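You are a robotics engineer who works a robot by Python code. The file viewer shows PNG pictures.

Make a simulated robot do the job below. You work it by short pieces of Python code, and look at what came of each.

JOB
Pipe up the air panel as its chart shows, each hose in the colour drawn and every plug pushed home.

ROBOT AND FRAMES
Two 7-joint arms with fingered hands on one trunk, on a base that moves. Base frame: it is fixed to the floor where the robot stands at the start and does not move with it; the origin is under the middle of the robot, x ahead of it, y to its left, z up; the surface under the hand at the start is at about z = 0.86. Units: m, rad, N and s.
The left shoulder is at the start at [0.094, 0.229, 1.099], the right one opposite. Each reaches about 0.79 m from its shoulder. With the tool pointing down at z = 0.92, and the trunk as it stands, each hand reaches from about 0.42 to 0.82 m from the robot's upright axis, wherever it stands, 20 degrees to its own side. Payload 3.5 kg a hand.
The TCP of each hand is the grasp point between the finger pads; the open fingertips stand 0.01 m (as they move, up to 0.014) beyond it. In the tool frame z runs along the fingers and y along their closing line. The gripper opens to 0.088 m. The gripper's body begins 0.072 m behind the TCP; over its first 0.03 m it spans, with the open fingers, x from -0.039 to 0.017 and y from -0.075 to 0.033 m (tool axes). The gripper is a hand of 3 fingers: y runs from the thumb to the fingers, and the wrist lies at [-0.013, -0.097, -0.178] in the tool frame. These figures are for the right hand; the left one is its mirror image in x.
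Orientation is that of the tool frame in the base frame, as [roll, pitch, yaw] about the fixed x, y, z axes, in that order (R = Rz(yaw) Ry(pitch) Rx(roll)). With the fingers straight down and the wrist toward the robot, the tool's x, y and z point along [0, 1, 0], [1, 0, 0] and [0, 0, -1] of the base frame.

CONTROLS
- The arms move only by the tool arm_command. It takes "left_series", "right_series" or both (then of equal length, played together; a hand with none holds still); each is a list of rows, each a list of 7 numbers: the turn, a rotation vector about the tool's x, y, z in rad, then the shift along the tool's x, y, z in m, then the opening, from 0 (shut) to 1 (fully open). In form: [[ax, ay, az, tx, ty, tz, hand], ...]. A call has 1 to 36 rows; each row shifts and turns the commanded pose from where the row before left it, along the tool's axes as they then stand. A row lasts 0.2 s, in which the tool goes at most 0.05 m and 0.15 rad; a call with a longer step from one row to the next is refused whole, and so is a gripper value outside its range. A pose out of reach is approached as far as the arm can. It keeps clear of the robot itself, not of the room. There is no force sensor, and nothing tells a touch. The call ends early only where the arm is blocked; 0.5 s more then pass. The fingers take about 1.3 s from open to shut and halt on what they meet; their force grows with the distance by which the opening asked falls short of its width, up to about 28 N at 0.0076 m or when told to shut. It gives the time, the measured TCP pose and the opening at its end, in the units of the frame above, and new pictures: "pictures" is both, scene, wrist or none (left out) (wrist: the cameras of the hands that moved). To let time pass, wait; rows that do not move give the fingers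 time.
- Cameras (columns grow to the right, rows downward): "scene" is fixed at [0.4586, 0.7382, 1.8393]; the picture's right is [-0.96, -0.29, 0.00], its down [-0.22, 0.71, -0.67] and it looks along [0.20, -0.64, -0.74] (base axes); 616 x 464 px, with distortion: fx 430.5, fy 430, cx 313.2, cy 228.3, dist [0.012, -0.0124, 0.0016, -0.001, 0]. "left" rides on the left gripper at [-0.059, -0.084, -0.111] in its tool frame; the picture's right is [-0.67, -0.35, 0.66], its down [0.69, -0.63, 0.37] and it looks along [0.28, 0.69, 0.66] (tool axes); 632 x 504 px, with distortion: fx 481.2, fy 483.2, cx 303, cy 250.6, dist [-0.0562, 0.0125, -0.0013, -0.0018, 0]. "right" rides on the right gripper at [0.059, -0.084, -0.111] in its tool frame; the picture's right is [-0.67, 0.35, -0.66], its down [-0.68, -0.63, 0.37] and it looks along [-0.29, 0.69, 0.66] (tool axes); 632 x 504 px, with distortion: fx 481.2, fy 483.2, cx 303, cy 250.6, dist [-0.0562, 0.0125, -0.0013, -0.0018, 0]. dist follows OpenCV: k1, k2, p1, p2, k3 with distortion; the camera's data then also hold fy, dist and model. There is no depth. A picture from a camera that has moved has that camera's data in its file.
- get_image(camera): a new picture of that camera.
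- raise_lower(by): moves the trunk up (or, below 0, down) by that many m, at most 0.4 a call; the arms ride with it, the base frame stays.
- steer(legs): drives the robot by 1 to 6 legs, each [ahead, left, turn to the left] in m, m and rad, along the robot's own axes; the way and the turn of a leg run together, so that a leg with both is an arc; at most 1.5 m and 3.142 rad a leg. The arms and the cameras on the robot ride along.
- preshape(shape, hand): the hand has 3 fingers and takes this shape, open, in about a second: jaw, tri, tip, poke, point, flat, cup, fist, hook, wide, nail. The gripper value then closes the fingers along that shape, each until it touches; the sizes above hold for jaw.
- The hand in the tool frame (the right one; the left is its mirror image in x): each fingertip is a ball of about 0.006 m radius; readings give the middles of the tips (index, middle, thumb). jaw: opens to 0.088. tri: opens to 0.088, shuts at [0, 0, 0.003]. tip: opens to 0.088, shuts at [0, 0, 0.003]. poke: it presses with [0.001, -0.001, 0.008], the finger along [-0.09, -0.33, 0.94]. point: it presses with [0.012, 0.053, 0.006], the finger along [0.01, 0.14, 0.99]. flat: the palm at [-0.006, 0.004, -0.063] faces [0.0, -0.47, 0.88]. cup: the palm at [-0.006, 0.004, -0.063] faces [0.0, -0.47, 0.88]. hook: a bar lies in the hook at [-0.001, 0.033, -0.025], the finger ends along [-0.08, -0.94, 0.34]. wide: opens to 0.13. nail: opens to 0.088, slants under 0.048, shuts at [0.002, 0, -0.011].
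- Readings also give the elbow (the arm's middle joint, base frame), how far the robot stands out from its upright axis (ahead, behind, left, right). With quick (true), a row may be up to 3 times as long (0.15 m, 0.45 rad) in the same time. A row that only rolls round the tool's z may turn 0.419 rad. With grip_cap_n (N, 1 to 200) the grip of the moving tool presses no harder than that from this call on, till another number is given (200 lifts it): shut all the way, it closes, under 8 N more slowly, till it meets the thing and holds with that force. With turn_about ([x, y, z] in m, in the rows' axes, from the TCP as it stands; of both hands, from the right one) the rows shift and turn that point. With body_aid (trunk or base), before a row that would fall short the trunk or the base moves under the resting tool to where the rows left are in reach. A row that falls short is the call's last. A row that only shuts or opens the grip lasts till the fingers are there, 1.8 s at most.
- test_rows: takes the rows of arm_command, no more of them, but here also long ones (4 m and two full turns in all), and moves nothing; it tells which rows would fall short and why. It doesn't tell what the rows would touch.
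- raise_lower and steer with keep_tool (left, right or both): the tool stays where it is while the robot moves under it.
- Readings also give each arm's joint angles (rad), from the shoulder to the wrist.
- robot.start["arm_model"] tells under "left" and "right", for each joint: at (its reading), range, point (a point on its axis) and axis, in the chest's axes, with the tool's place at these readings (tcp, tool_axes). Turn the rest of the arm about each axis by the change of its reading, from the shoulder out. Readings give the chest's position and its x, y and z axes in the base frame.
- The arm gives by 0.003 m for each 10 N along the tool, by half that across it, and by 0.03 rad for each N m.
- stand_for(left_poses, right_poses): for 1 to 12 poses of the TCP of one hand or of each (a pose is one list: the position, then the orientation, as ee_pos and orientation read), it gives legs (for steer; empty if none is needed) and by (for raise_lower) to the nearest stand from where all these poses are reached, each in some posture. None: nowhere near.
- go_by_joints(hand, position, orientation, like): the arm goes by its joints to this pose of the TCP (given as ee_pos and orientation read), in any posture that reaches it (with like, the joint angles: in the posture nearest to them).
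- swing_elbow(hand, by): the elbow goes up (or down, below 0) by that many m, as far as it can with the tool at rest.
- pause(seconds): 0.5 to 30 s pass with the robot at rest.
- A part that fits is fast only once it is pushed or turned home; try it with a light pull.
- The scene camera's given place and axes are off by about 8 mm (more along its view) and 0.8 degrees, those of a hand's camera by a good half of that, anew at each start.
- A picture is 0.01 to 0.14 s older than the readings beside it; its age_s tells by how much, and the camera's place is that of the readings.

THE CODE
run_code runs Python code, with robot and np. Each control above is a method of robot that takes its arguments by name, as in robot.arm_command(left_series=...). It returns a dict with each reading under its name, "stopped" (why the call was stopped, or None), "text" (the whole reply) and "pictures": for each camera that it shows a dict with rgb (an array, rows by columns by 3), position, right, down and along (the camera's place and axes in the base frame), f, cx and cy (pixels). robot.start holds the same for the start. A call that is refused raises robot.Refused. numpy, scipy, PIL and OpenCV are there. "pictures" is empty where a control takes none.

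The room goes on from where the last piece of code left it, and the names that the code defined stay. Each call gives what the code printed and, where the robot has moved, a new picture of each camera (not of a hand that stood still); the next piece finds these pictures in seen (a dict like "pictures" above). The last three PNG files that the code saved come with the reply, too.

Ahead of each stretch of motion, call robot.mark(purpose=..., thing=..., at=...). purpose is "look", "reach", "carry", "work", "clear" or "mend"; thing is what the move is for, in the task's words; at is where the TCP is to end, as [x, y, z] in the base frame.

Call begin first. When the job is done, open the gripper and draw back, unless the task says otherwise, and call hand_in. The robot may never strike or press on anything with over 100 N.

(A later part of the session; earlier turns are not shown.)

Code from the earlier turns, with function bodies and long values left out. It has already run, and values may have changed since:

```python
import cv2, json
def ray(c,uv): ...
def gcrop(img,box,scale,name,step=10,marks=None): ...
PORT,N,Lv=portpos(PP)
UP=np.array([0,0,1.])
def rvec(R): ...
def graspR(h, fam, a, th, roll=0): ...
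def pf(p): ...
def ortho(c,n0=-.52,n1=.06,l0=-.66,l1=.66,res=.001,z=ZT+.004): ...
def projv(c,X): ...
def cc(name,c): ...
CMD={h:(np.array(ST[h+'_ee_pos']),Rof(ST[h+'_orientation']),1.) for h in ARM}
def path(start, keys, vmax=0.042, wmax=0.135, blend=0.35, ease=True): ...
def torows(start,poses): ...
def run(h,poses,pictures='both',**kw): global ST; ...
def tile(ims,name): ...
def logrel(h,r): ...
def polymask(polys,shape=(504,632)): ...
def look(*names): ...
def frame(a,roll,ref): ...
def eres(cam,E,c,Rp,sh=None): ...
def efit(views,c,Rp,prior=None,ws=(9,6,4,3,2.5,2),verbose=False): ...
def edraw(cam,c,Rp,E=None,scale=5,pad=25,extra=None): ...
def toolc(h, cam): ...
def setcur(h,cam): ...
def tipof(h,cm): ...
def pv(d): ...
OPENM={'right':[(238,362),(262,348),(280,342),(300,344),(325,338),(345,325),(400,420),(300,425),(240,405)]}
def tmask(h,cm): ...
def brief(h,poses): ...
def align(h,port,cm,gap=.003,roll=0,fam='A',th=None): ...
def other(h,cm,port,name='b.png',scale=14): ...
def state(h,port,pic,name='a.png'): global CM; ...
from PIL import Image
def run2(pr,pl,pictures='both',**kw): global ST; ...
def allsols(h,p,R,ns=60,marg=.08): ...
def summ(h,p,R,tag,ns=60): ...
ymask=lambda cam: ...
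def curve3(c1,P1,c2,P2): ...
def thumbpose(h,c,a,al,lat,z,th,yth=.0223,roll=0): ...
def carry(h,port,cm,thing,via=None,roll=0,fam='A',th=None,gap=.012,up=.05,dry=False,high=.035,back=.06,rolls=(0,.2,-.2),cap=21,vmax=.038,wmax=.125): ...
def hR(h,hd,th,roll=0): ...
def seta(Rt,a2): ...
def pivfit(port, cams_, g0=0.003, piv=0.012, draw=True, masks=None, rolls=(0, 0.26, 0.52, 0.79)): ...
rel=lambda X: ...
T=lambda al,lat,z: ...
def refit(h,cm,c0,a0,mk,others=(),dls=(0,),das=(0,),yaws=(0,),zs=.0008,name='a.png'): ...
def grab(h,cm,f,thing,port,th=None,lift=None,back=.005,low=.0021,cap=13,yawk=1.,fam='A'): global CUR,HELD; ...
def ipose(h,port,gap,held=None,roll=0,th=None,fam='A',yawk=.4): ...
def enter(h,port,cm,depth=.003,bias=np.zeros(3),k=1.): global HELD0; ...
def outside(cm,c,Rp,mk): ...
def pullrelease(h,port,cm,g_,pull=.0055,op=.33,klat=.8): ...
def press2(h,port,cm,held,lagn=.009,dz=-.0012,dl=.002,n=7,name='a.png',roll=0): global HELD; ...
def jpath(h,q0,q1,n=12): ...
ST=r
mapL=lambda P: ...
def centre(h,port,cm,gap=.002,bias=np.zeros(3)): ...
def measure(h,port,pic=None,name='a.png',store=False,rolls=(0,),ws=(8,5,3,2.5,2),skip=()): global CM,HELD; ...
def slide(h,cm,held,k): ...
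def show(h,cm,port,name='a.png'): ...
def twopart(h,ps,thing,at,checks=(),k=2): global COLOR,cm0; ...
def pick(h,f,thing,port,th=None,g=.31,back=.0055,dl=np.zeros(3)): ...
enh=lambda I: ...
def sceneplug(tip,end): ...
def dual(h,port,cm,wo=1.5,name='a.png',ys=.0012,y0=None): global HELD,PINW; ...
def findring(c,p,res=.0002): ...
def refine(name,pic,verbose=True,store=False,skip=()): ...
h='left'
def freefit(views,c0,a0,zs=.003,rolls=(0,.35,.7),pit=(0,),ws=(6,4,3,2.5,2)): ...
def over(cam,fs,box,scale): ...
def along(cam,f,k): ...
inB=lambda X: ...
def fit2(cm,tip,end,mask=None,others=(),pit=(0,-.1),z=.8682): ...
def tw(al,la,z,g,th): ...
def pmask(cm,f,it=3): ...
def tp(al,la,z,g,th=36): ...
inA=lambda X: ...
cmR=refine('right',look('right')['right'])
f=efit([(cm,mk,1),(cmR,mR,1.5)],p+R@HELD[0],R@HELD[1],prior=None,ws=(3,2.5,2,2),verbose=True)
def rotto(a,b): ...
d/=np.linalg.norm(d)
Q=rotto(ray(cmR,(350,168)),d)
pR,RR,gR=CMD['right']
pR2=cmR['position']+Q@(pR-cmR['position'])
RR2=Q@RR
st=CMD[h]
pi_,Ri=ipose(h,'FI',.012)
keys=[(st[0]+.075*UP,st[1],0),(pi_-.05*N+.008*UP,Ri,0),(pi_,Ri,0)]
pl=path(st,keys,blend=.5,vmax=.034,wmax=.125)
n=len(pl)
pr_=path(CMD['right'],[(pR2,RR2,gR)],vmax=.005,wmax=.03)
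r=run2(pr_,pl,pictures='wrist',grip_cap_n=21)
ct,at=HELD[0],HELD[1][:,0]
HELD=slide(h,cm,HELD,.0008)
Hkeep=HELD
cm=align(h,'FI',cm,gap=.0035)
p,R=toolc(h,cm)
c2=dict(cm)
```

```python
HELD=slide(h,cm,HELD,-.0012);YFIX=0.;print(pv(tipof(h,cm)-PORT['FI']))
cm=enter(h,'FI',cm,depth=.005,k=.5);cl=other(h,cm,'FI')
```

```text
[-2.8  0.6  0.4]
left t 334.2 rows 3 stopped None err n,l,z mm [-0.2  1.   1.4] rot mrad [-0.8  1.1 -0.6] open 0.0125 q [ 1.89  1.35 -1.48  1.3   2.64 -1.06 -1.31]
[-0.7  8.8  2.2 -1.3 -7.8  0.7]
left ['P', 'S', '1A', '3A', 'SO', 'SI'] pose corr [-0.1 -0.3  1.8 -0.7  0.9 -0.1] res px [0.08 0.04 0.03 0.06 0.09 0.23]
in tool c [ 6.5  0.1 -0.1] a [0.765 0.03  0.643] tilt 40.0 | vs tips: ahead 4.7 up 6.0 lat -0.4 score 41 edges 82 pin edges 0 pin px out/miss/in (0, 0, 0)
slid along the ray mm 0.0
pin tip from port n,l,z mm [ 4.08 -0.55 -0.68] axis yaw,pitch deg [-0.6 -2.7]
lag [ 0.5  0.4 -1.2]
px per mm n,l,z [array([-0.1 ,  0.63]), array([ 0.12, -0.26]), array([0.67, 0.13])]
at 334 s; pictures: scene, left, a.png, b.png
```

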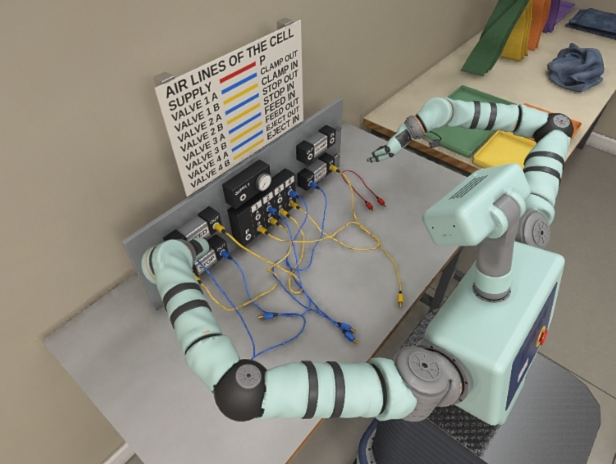

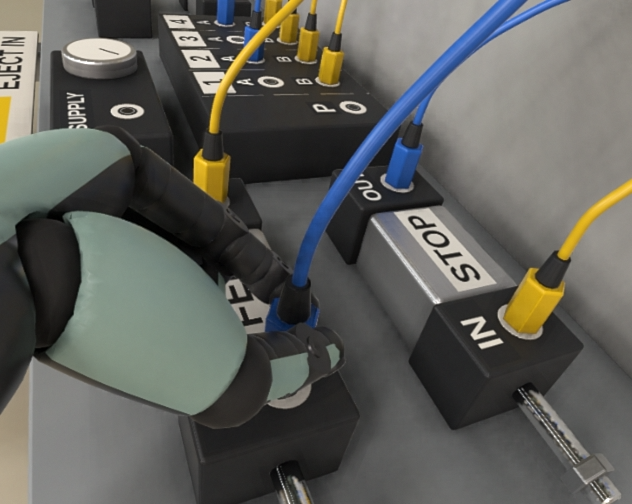

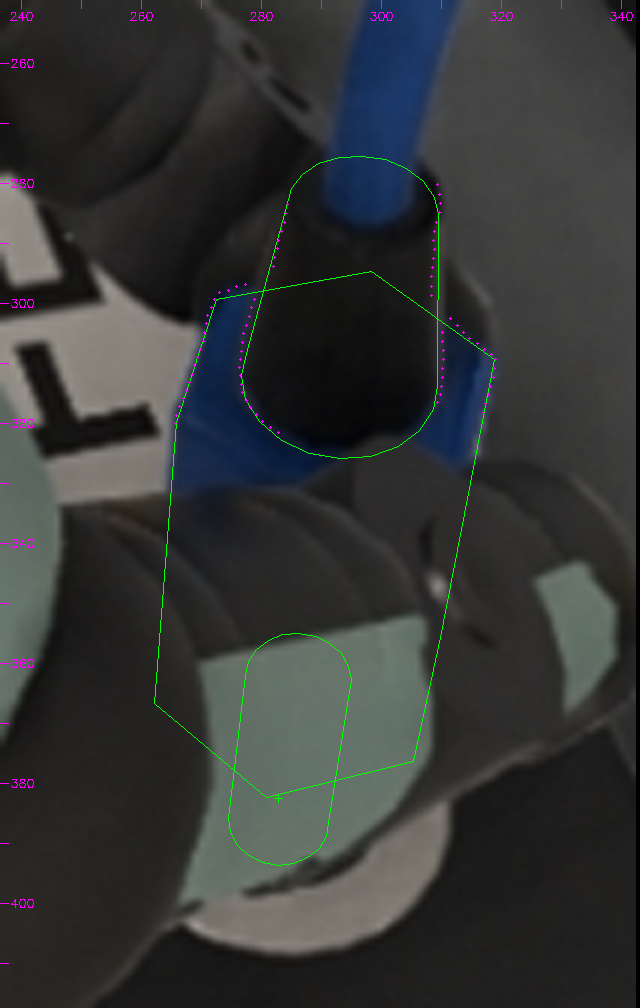

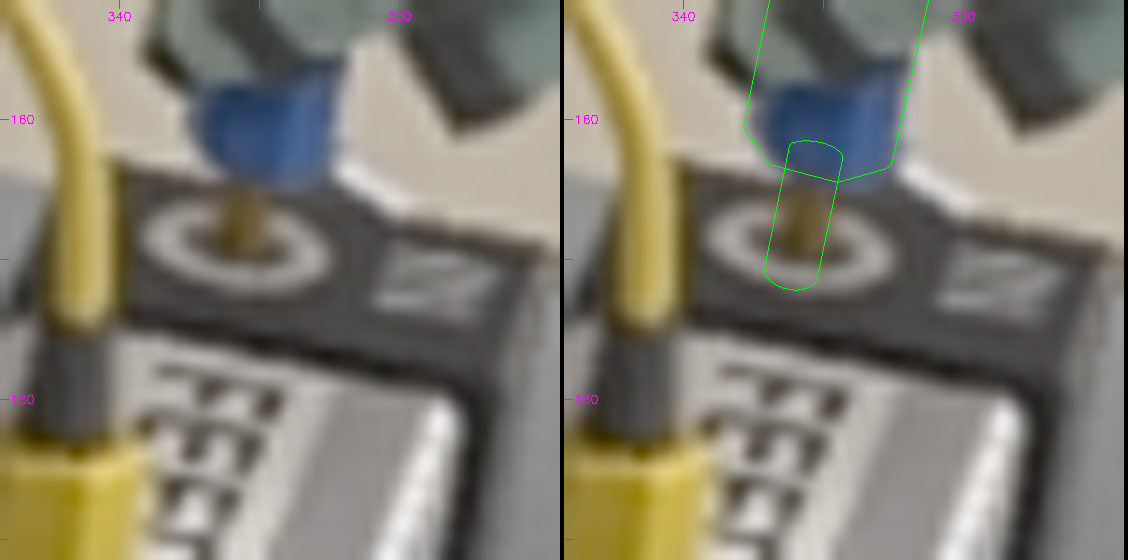

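```python
cm,g=press2(h,'FI',cm,HELD0,lagn=.011,dl=.0016,dz=-.0012);cl=other(h,cm,'FI')
```

```text
to go 9.7 lat [ 0.   0.3 -1.2]
left t 336.1 rows 7 stopped None err n,l,z mm [-2.7  0.6 -3.8] rot mrad [-2.3 -1.5  5.2] open 0.0074 q [ 1.76  1.26 -1.3   1.16  2.58 -1.15 -1.3 ]
[-2.6  3.   1.5 -7.3  0.1 -0.7]
left ['P', 'S', '1A', 'FO', 'SO', 'SI'] pose corr [-0.5 -1.3  0.8  0.8  0.4  0.2] res px [0.06 0.01 0.03 0.05 0.11 0.17]
lag [ 2.3 -0.3  4.2] tips from face [ -7.3   2.1 -12.6]
thumb patch not found
gap mm -1.2 score 6 [-10.8  -0.    0.1]
thumb patch not found
FI gap mm -3.5 score 9 centre [-8.5  0.   0. ] yaw,pitch [-0. -0.]
px per mm n,l,z [array([-0.1 ,  0.63]), array([ 0.12, -0.26]), array([0.67, 0.13])]
at 336 s; pictures: scene, left, a.png, b.png
```

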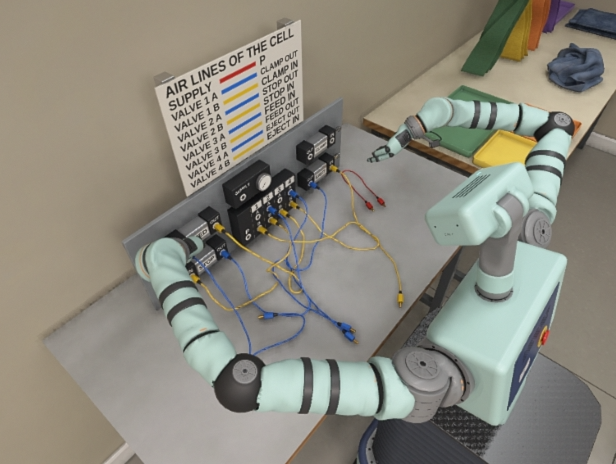

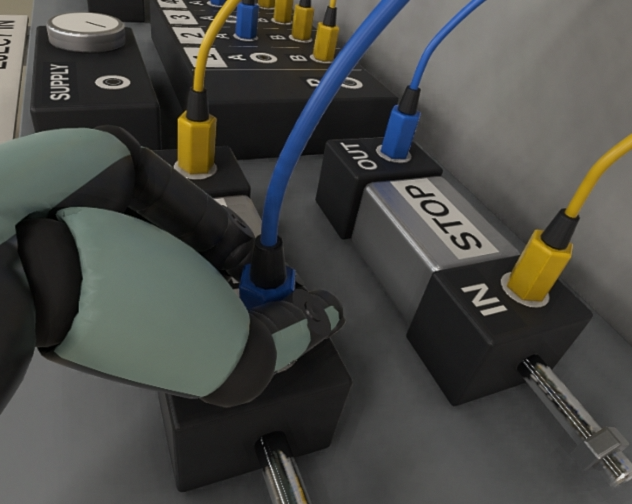

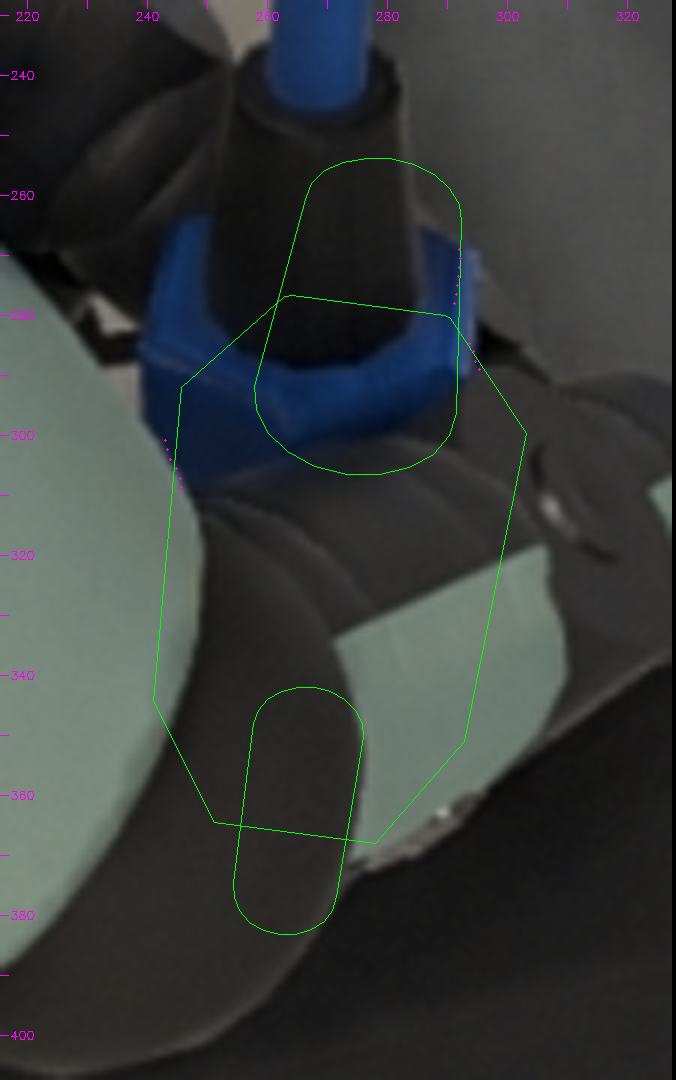

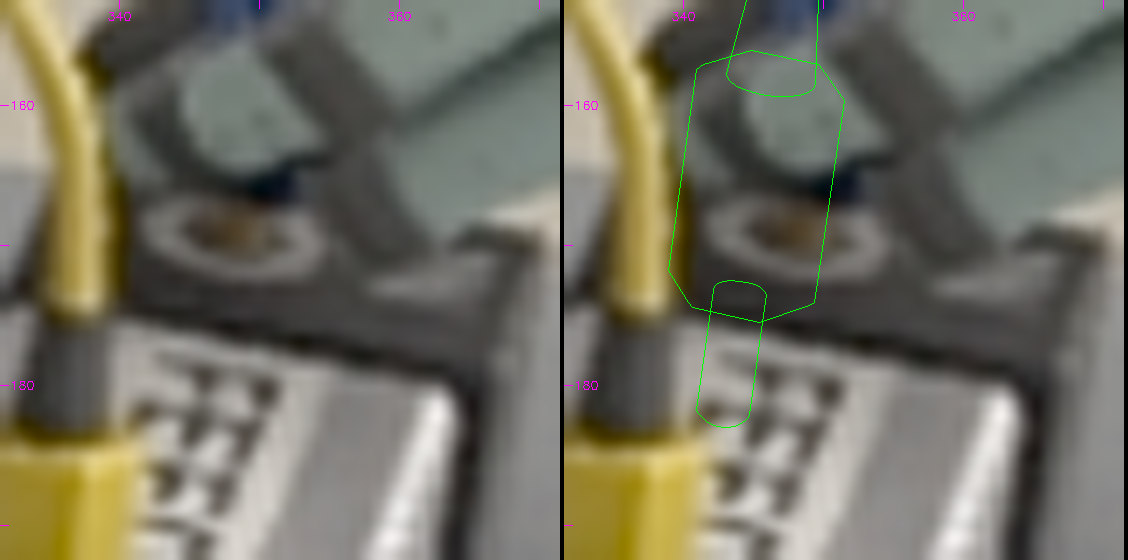

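```python
mk=polymask([np.array([(246,311),(285,297),(295,290),(360,280),(360,420),(200,420),(200,250),(236,294)])])
best=None
for gp in (.005,.008,.011):
  for pt in (0,-.08,-.16):
    for ro in (0,.35,.7):
      a=N*np.cos(pt)+UP*np.sin(pt);c=PORT['FI']+.003*N-a*(.003+gp+.012)
      def pr(c,a):
        t=c+a*((PORT['FI']-c)@N+.003)-PORT['FI'];return np.r_[t@Lv/.0004,t[2]/.0004,a@Lv/.03,a[2]/.3]
      f=efit([(cm,mk,1)],c,frame(a,ro,UP),prior=pr,ws=(8,5,3,2));E=f[2][0]
      s=np.sum(np.exp(-(eres(cm,E,f[0],f[1])/.5)**2)*E['w']) if E['n'] else 0
      if best is None or s>best[0]: best=(s,f)
f=best[1];a=f[1][:,0];print(best[0],pv(f[0]-PORT['FI']),np.degrees([a@Lv,a[2]]),'tip',pv(f[0]+a*.0266-PORT['FI']))
u=projv(cl,PORT['FI']);tile([edraw(cm,f[0],f[1],f[2][0],6,25),over(cl,[f],(u[0]-20,u[1]-35,u[0]+25,u[1]+15),14)],'a.png');fFI=f
p,R=toolc(h,cm);print('theta',np.degrees(np.arcsin(R[:,2]@N)),[pv(p+R@np.array(t)-PORT['FI']) for t in ST['left_fingertips']])
```

```text
72.1976273657992 [-18.4  -0.1   1.9] [ 0.2354 -4.9219] tip [ 8.1  0.1 -0.4]
theta 37.29952357862663 [array([-10.4,  -1. , -12.7]), array([-33.6,   3.1,  33.7]), array([-15.5,   1.9, -13.8])]
at 336 s; pictures: a.png
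```

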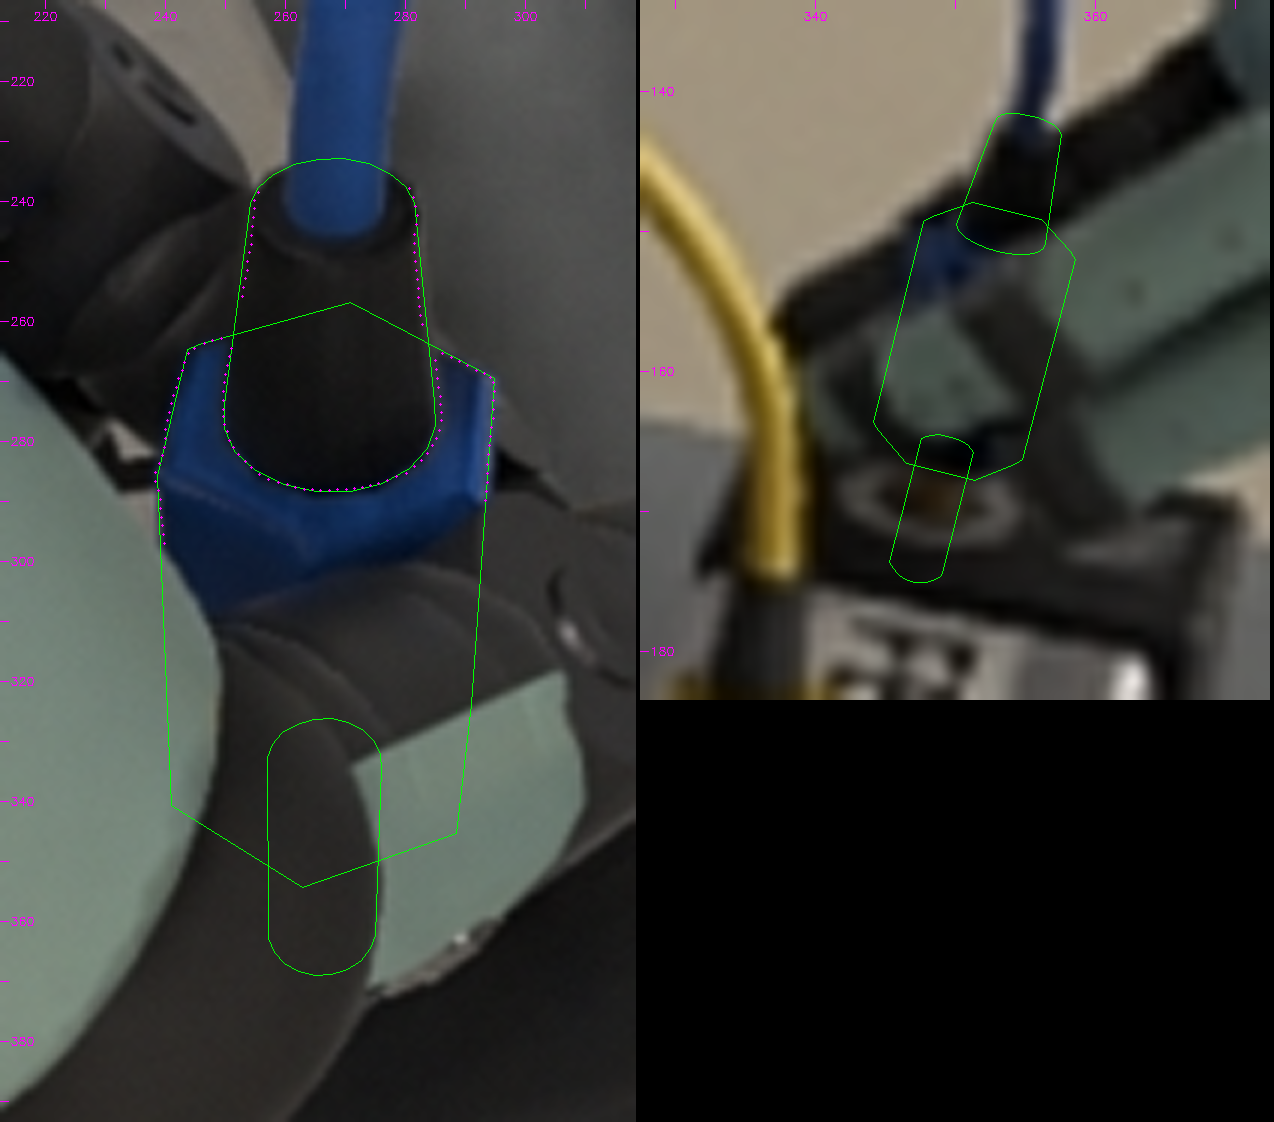

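```python
setcur(h,cm);st=CMD[h];Rg=graspR(h,'A',N,np.radians(46));tgt=PORT['FI']-.0245*N-.002*UP+.0003*Lv;pg=tgt-Rg@[0,0,.003]
ps=[(st[0],st[1],.3)]+[(a_,b_,.3) for a_,b_,_ in path(st,[(pg,Rg,.3)],vmax=.008,wmax=.06,ease=False)]
print(brief(h,ps+[(pg+.02*N,Rg,.3)]))
robot.mark(purpose='mend',thing='grip the blue plug in FEED IN anew',at=list(pg))
r=run(h,ps,pictures='wrist');logrel(h,r)
cm=refine(h,r['pictures'][h]);p,R=toolc(h,cm);print('theta',np.degrees(np.arcsin(R[:,2]@N)),[pv(p+R@np.array(t)-PORT['FI']) for t in ST['left_fingertips']])
def cantfit(port,cm,mk,gps=(.005,.008),pts=(0,.08,-.08),others=()):
    best=None
    for gp in gps:
      for pt in pts:
        for ro in (0,.35,.7):
          a=N*np.cos(pt)+UP*np.sin(pt);c=PORT[port]+.003*N-a*(.003+gp+.012)
          def pr(c,a):
            t=c+a*((PORT[port]-c)@N+.003)-PORT[port];return np.r_[t@Lv/.0004,t[2]/.0004,a@Lv/.03,a[2]/.3]
          f=efit([(cm,mk,1)]+[(o,None,1) for o in others],c,frame(a,ro,UP),prior=pr,ws=(8,5,3,2));E=f[2][0]
          s=np.sum(np.exp(-(eres(cm,E,f[0],f[1])/.5)**2)*E['w']) if E['n'] else 0
          if best is None or s>best[0]: best=(s,f)
    f=best[1];a=f[1][:,0];print(round(best[0]),'centre',pv(f[0]-PORT[port]),'yaw,pitch',np.round(np.degrees([a@Lv,a[2]]),1),'tip',pv(f[0]+a*.0266-PORT[port]));return f
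f=cantfit('FI',cm,polymask([OPENM[h]]));cl=refine('right',look('right')['right'],verbose=False);u=projv(cl,PORT['FI'])
tile([edraw(cm,f[0],f[1],f[2][0],6,25),over(cl,[f],(u[0]-20,u[1]-35,u[0]+25,u[1]+15),14)],'a.png')
```

```text
every row is in reach
left t 339.0 rows 4 stopped None err n,l,z mm [2.1 0.5 2.9] rot mrad [ -0.7  -4.8 -12.6] open 0.0272 q [ 1.7   1.39 -1.25  1.39  2.48 -0.93 -1.37]
left ['P', 'S', '1A', '3A', 'SO', 'SI'] pose corr [ 0.3 -1.1  1.  -0.1  1.7 -0.1] res px [0.03 0.02 0.05 0.03 0.2  0.12]
theta 45.82168798248343 [array([-20.2, -19.3,   1.5]), array([-47.5,   4. ,  36.6]), array([-23.4,  21.2,   2.4])]
89 centre [-20.7   1.5   0.7] yaw,pitch [-2.7 -1.1] tip [5.8 0.2 0.2]
at 339 s; pictures: scene, left, a.png
```

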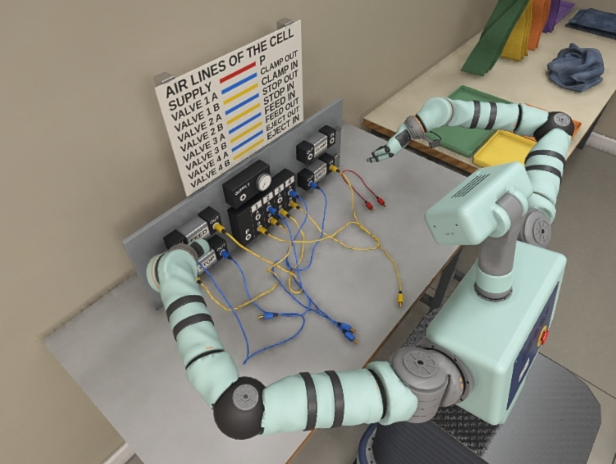

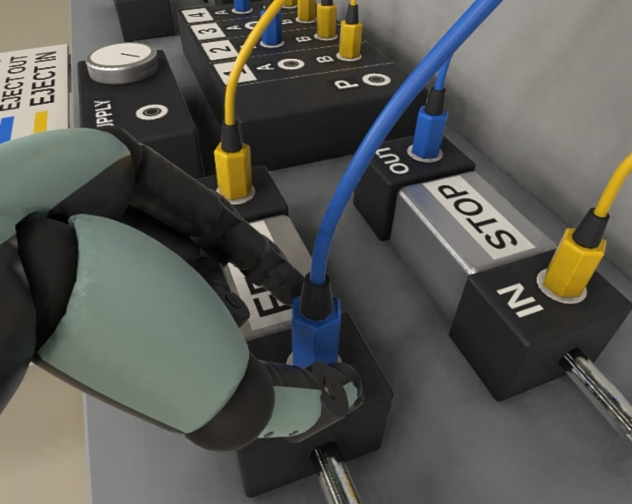

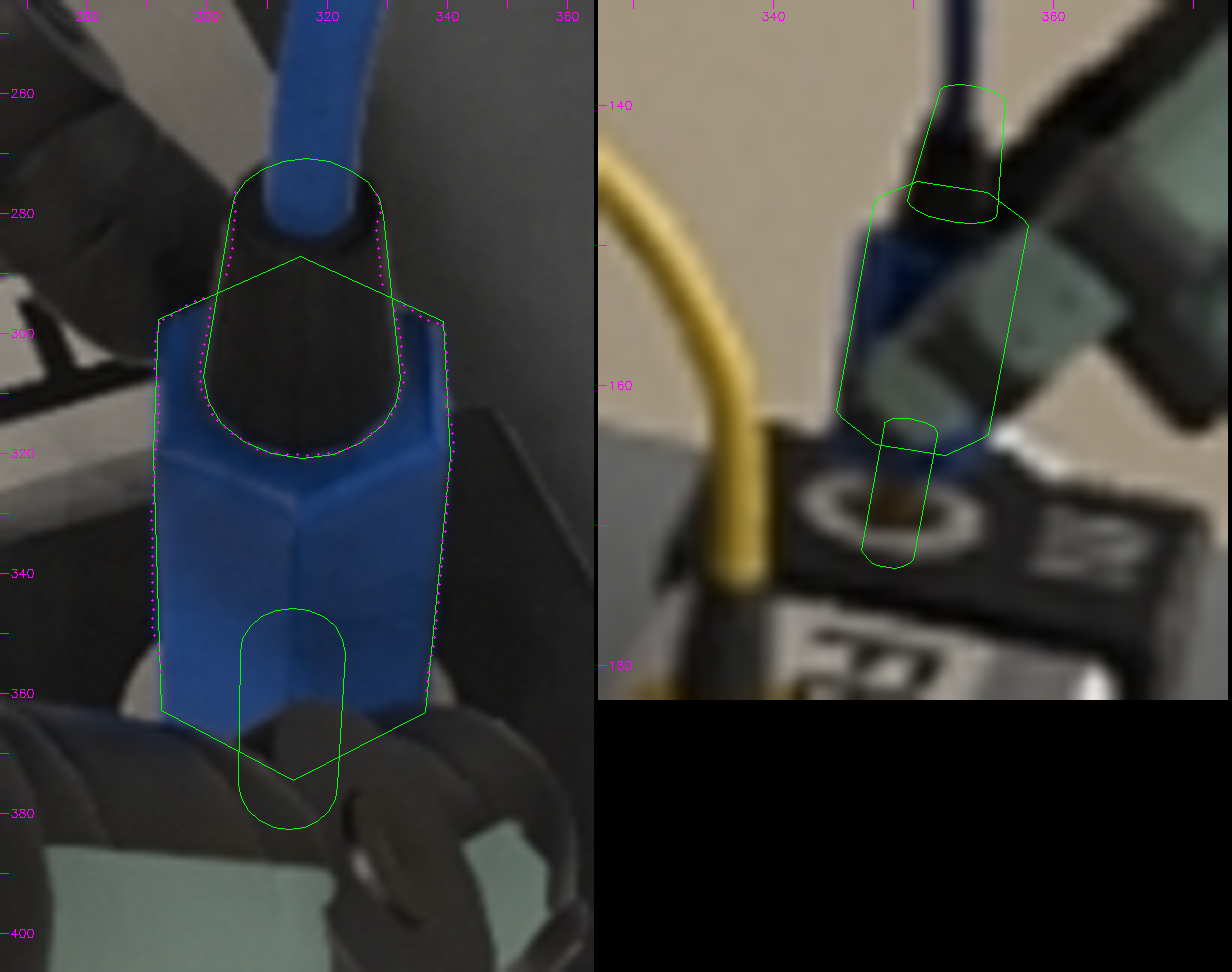

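```python
setcur(h,cm);st=CMD[h];p,R=toolc(h,cm);m=p+R@[0,0,.0027]
d=PORT['FI']+N*(-.0250)+UP*(-.0010)+Lv*(-.0001)-m;print(pv(d))
ps=[(p+d*.6,R,.24),(p+d,R,.19)]+[(p+d,R,0.)]
r=run(h,ps,pictures='wrist',grip_cap_n=15);logrel(h,r)
cm=refine(h,r['pictures'][h]);p,R=toolc(h,cm);print(ST['left_fingertips'],[pv(p+R@np.array(t)-PORT['FI']) for t in ST['left_fingertips']])
f=cantfit('FI',cm,tmask(h,cm),gps=(.006,),pts=(0,));cl=refine('right',look('right')['right'],verbose=False);u=projv(cl,PORT['FI'])
tile([edraw(cm,f[0],f[1],f[2][0],6,25),over(cl,[f],(u[0]-20,u[1]-35,u[0]+25,u[1]+15),14)],'a.png')
```

```text
[-2.9 -0.6 -2.9]
left t 340.7 rows 3 stopped None err n,l,z mm [0.1 0.4 0. ] rot mrad [-1.6 -1.7 -1.8] open 0.0159 q [ 1.69  1.4  -1.25  1.41  2.48 -0.92 -1.37]
left ['P', 'S', '1A', '3A', 'SO', 'SI'] pose corr [ 0.1 -0.6  0.7 -0.9  1.8  1.3] res px [0.07 0.06 0.03 0.1  0.16 0.16]
[[-0.0019, 0.0111, 0.0019], [0.0075, -0.0026, -0.0457], [-0.0002, -0.0092, 0.0007]] [array([-26.8, -11. ,  -1. ]), array([-54.5,   2.7,  38.8]), array([-26.7,   9.3,   0.9])]
45 centre [-19.5   1.4  -0.6] yaw,pitch [-2.8  1.2] tip [ 7.1  0.1 -0. ]
at 341 s; pictures: scene, left, a.png
```

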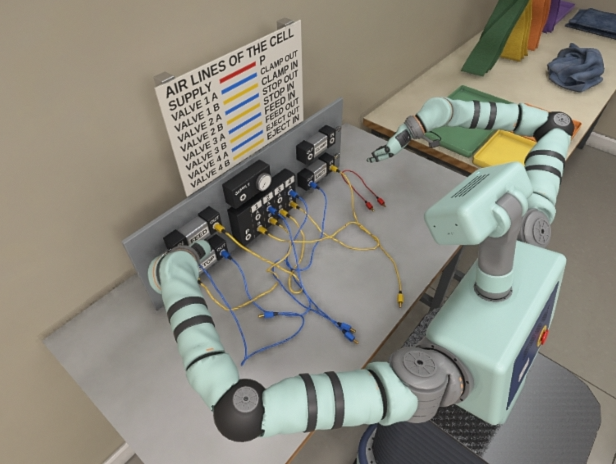

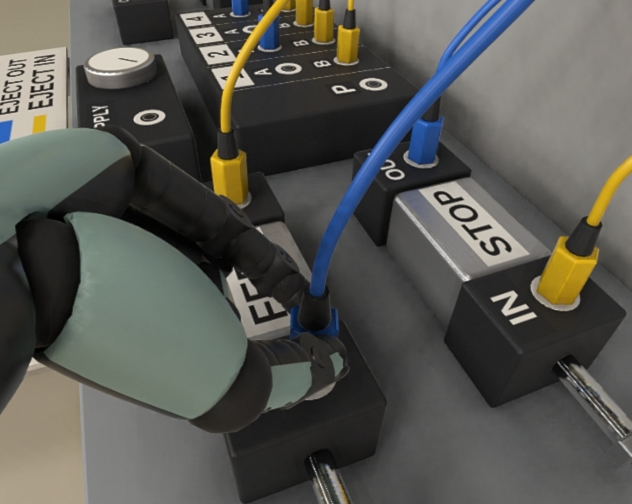

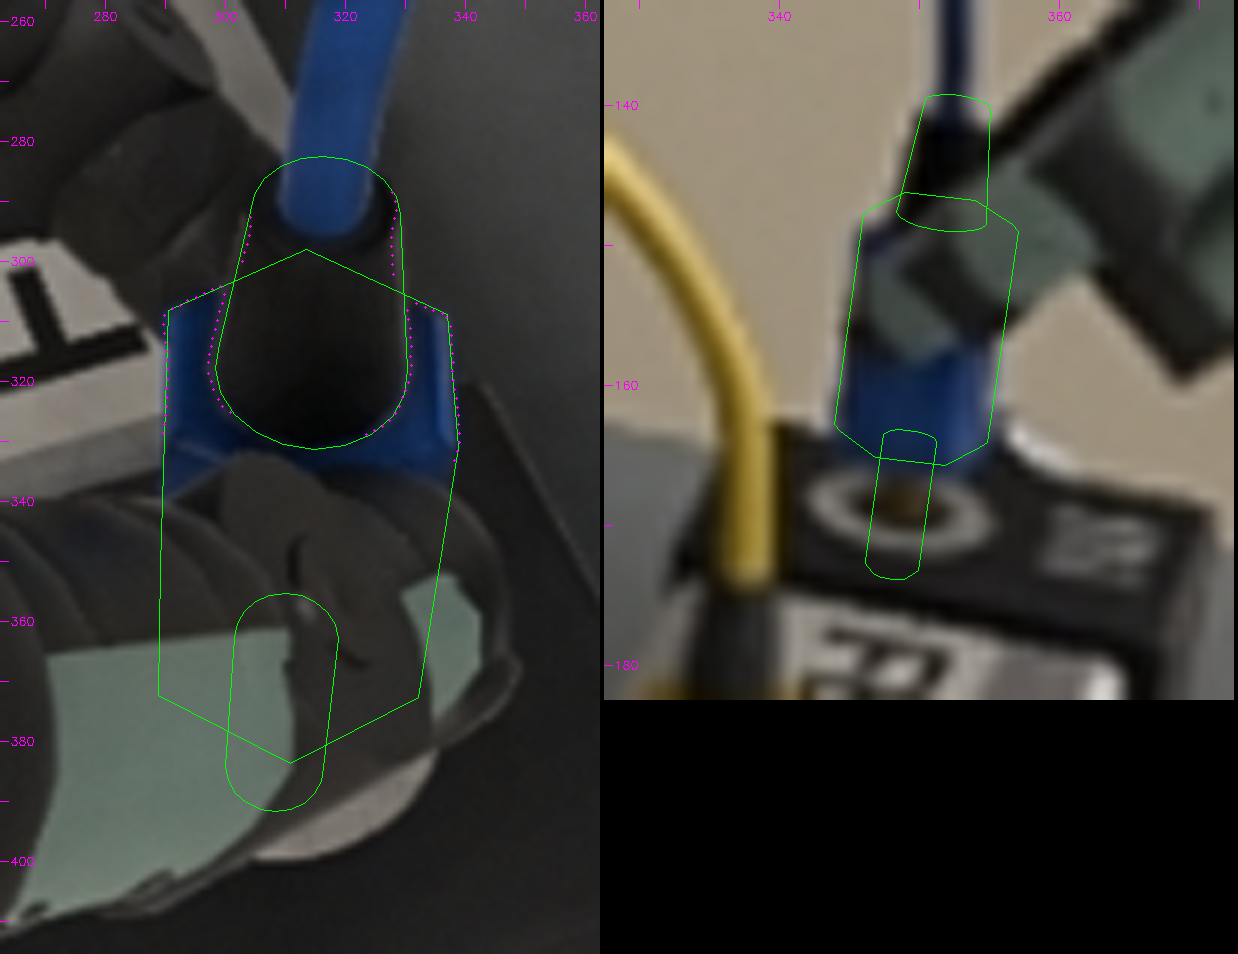

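```python
c=PORT['FI']-.0183*N-.0003*UP;Rp=frame(N,np.arctan2(f[1][2,1],f[1][:,1]@Lv),UP);HELD=(R.T@(c-p),R.T@Rp);HELD0=HELD
robot.mark(purpose='work',thing='push the plug home in port FEED IN',at=list(p+.007*N))
cm,g=press2(h,'FI',cm,HELD0,lagn=.0105,dl=.0014,dz=-.0012,n=6);cl=other(h,cm,'FI')
```

```text
to go 5.8 lat [ 0.  -0.   0.3]
left t 342.4 rows 6 stopped None err n,l,z mm [-7.7 -1.7  2.2] rot mrad [-3.8  0.8  1.7] open 0.0131 q [ 1.69  1.35 -1.23  1.33  2.5  -0.96 -1.4 ]
[-0.6 10.1  1.  -2.6 -9.2  0.9]
left ['P', 'S', '1A', 'FO', 'SO', 'SI'] pose corr [-0.4 -0.9  0.2  0.6 -0.   0.7] res px [0.04 0.01 0.02 0.07 0.17 0.09]
lag [ 7.5  2.  -2. ] tips from face [-15.8  -0.5   0.4]
gap mm 0.3 score 43 [-12.3   0.1  -0.2]
FI gap mm 1.0 score 43 centre [-13.    0.5   0. ] yaw,pitch [-1.4 -0.2]
px per mm n,l,z [array([-0.1 ,  0.63]), array([ 0.12, -0.26]), array([0.67, 0.13])]
at 342 s; pictures: scene, left, a.png, b.png
```

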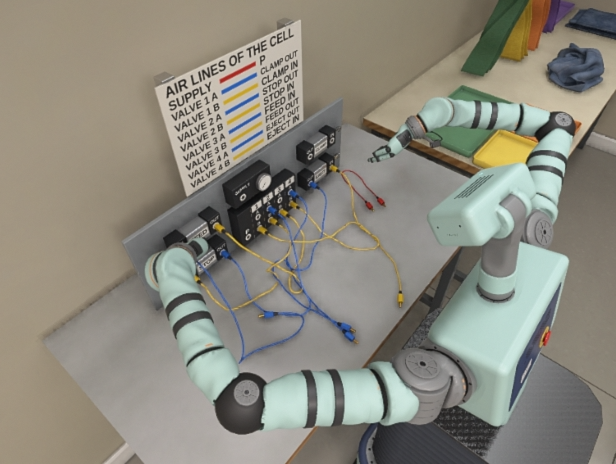

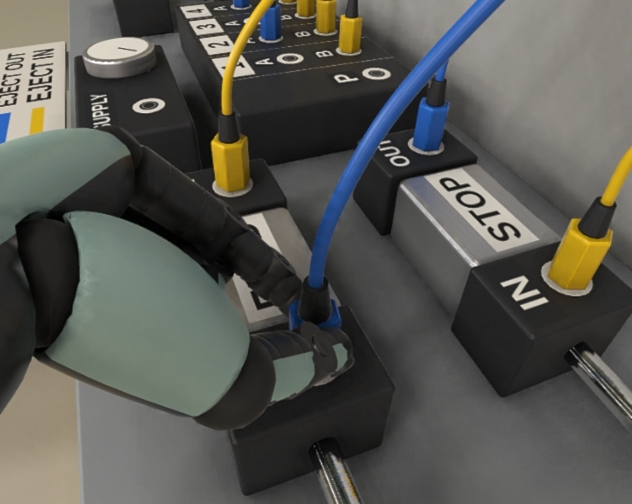

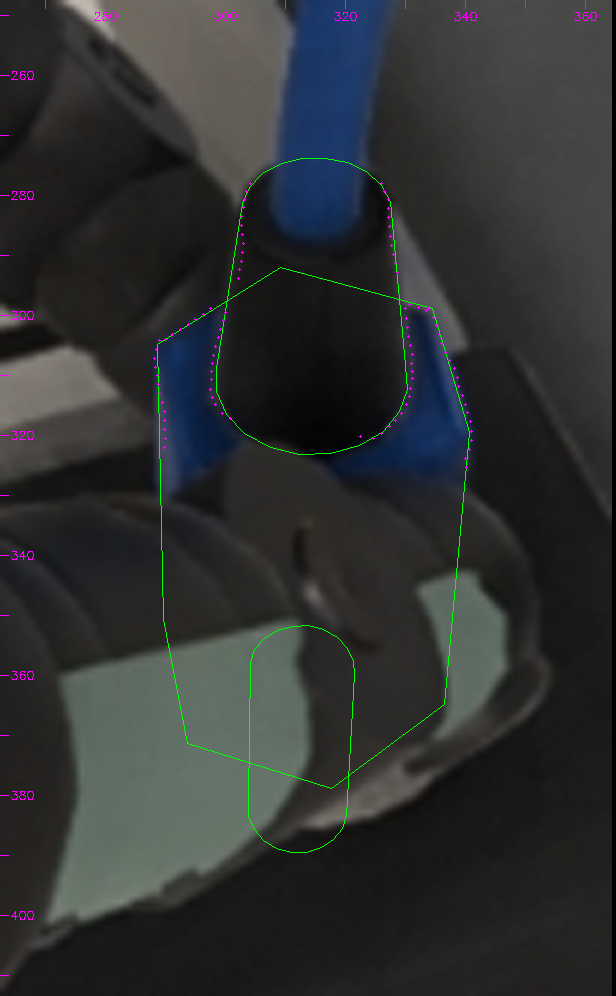

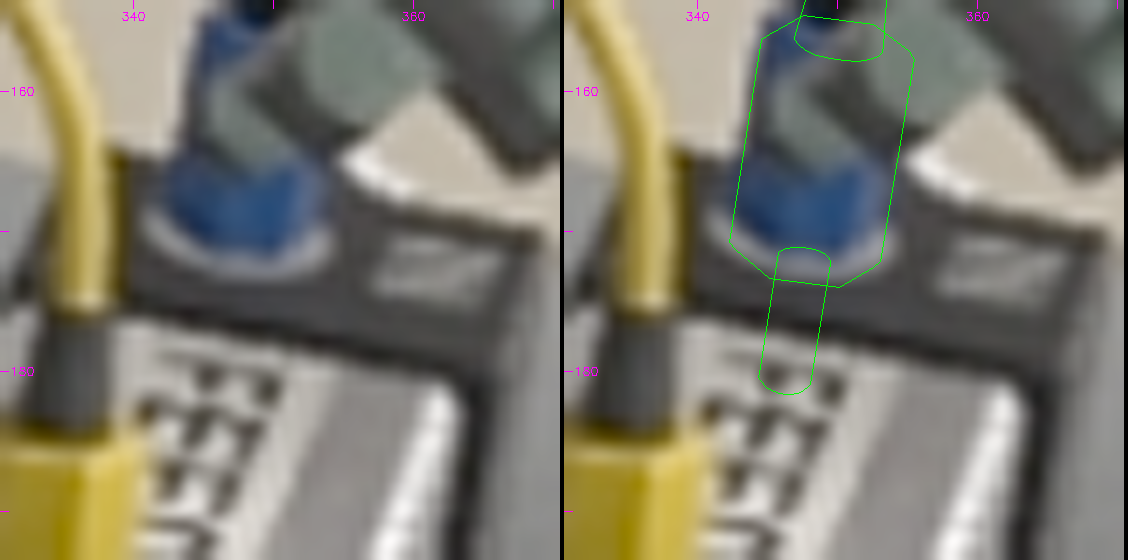

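```python
cm,g=pullrelease(h,'FI',cm,g);YFIX=None
cl=refine('right',look('right')['right'],verbose=False);gp=pivfit('FI',[cm,cl],masks=[polymask([OPENM[h]]),None]);tile(gp[2],'b.png')
cs=cc('scene',look('scene')['scene']);Image.fromarray(ortho(cs)).save('c.png')
```

```text
left t 343.2 rows 3 stopped None err n,l,z mm [ 2.6  0.3 -0.6] rot mrad [-2.2 -0.1 -1.8] open 0.0125 q [ 1.69  1.38 -1.23  1.39  2.48 -0.93 -1.37]
[-0.6 10.1  1.  -0.3 -9.2  1.4]
pull lag [-2.5  0.7  1.2]
gap mm 0.7 score 32 [-12.7   0.2  -0.4]
left t 344.6 rows 1 stopped None err n,l,z mm [-0.1  1.1 -0.3] rot mrad [-3.7 -0.1 -0.4] open 0.028 q [ 1.69  1.39 -1.23  1.4   2.47 -0.93 -1.37]
[  0.6  20.9   3.5   0.7 -20.7   2.1]
gap mm 0.4 score 69 [-12.4   0.3  -0.5]
FI gap mm 1.4 score 89 centre [-13.4   0.8  -0.3] yaw,pitch [-1.7  0.7]
at 345 s; pictures: scene, left, a.png, b.png, c.png
```

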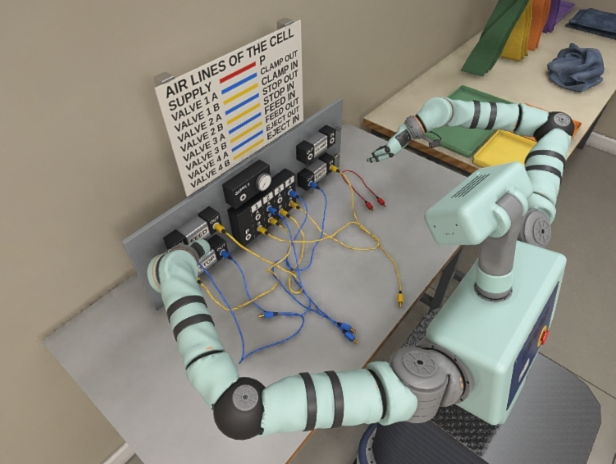

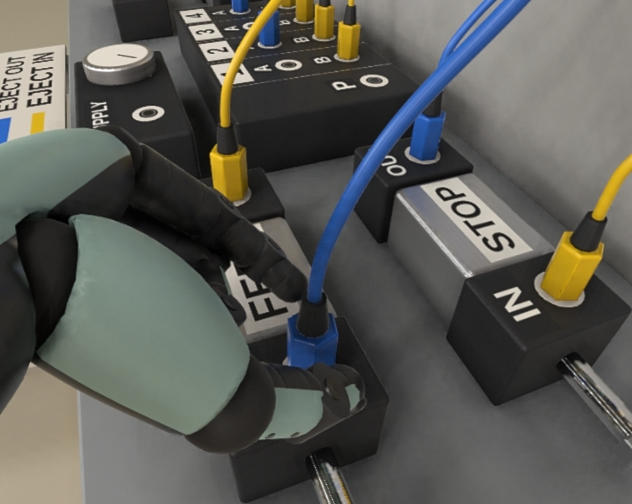

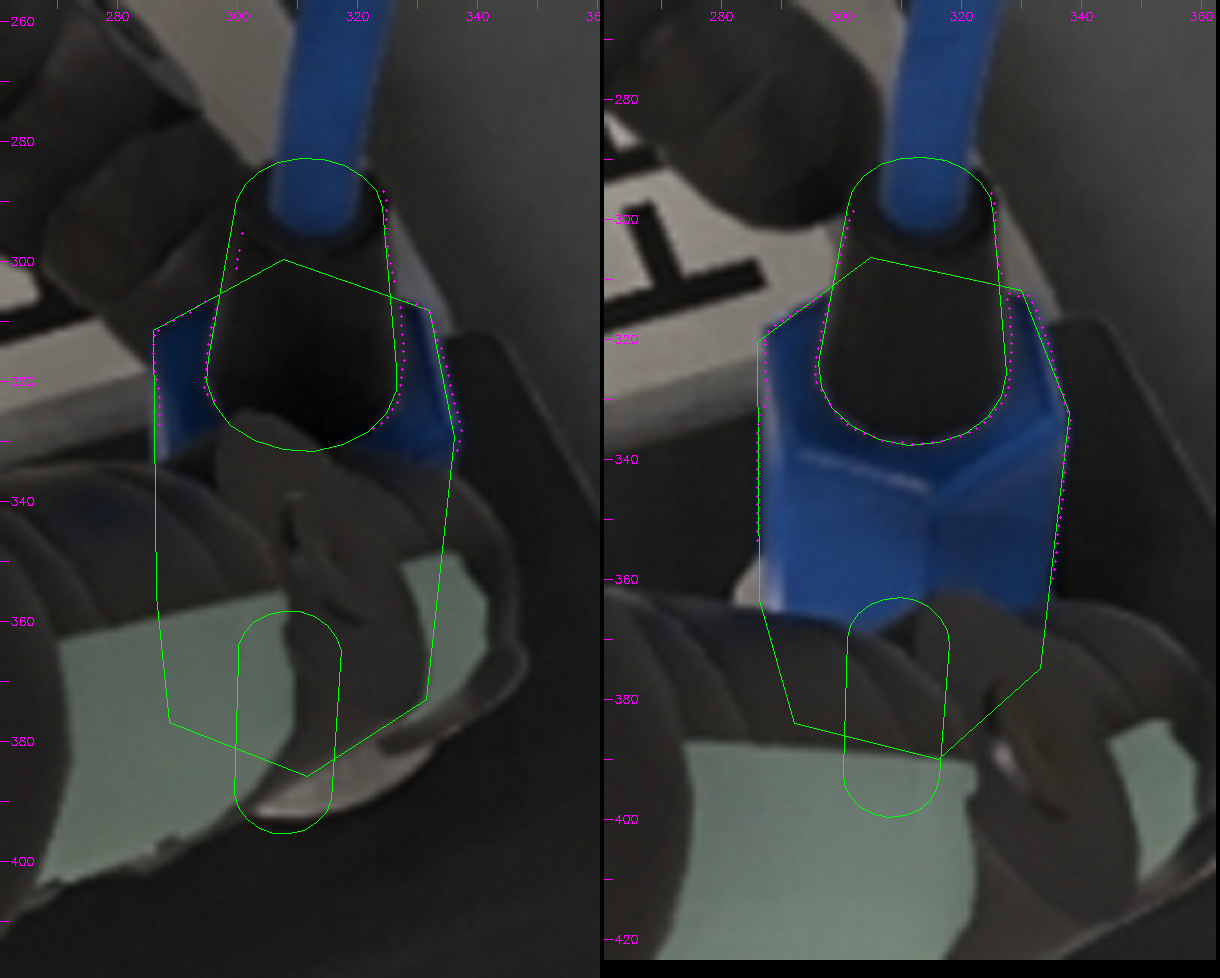

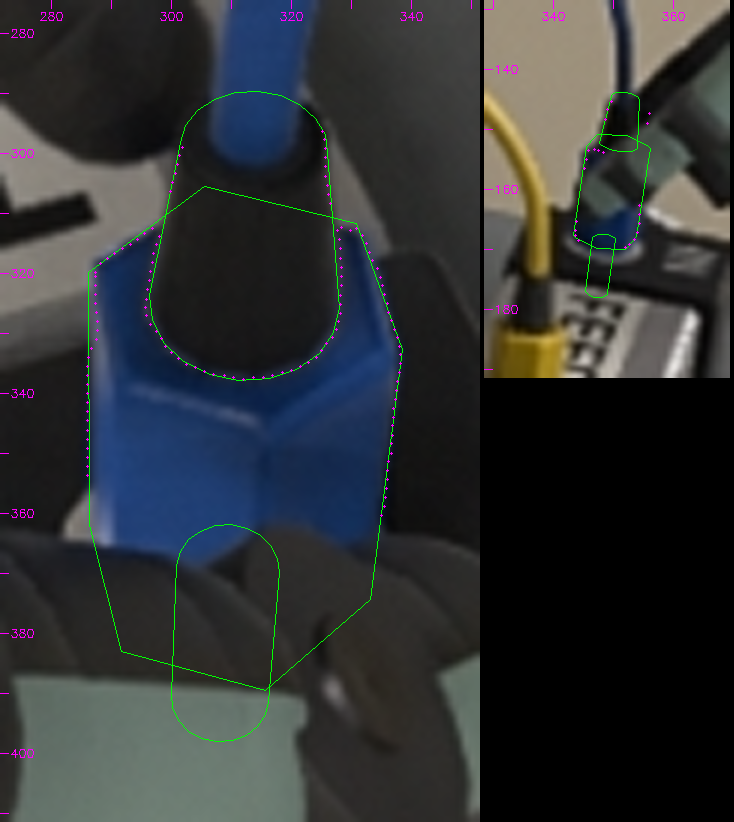

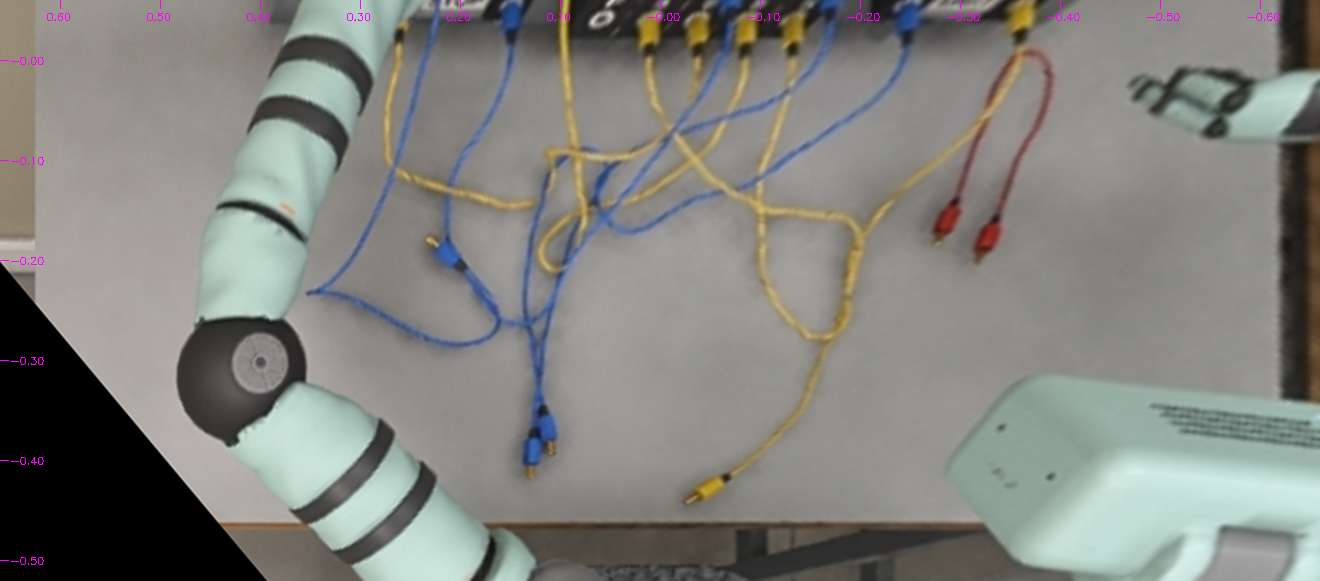

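```python
u=projv(cl,PORT['FI']);box=(u[0]-12,u[1]-28,u[0]+14,u[1]+10);c2=dict(cl);c2['rgb']=(255*(cl['rgb']/255.)**.6).astype(np.uint8)
Rp=gp[1][1];Rp0=frame(N,np.arctan2(Rp[2,1],Rp[:,1]@Lv),UP)
tile([gcrop(c2['rgb'],box,20,None)]+[over(c2,[(PORT['FI']-N*(.012+g_),Rp0)],box,20) for g_ in (0,.002)],'a.png')
print(findring(cl,PORT['FI']),u)
for k,col in (('FO','yellow'),('SI','yellow'),('SO','blue')):
    COLOR=col;pivfit(k,[cm]);pivfit(k,[cl]);pivfit(k,[cm,cl])
COLOR='blue'
```

```text
None [348.4985 169.3196]
FO gap mm 1.4 score 46 centre [-13.4   0.6  -0.5] yaw,pitch [-1.3  1. ]
FO gap mm 1.9 score 33 centre [-13.9   0.   -0.4] yaw,pitch [-0.1  0.8]
FO gap mm 1.4 score 80 centre [-13.4   0.6  -0.5] yaw,pitch [-1.3  1. ]
SI gap mm 0.1 score 107 centre [-12.1   0.1  -0.2] yaw,pitch [0.1 0.3]
SI gap mm 2.0 score 32 centre [-14.    0.    0.1] yaw,pitch [-0.1 -0.1]
SI gap mm 0.3 score 131 centre [-12.3   0.2   0. ] yaw,pitch [-0.1 -0.1]
SO gap mm 0.3 score 71 centre [-12.3   0.1  -0.1] yaw,pitch [-0.3  0.3]
SO gap mm 1.7 score 35 centre [-13.7  -0.   -0.2] yaw,pitch [0.  0.4]
SO gap mm 0.4 score 97 centre [-12.4   0.2  -0.1] yaw,pitch [-0.5  0.3]
at 345 s; pictures: a.png
```

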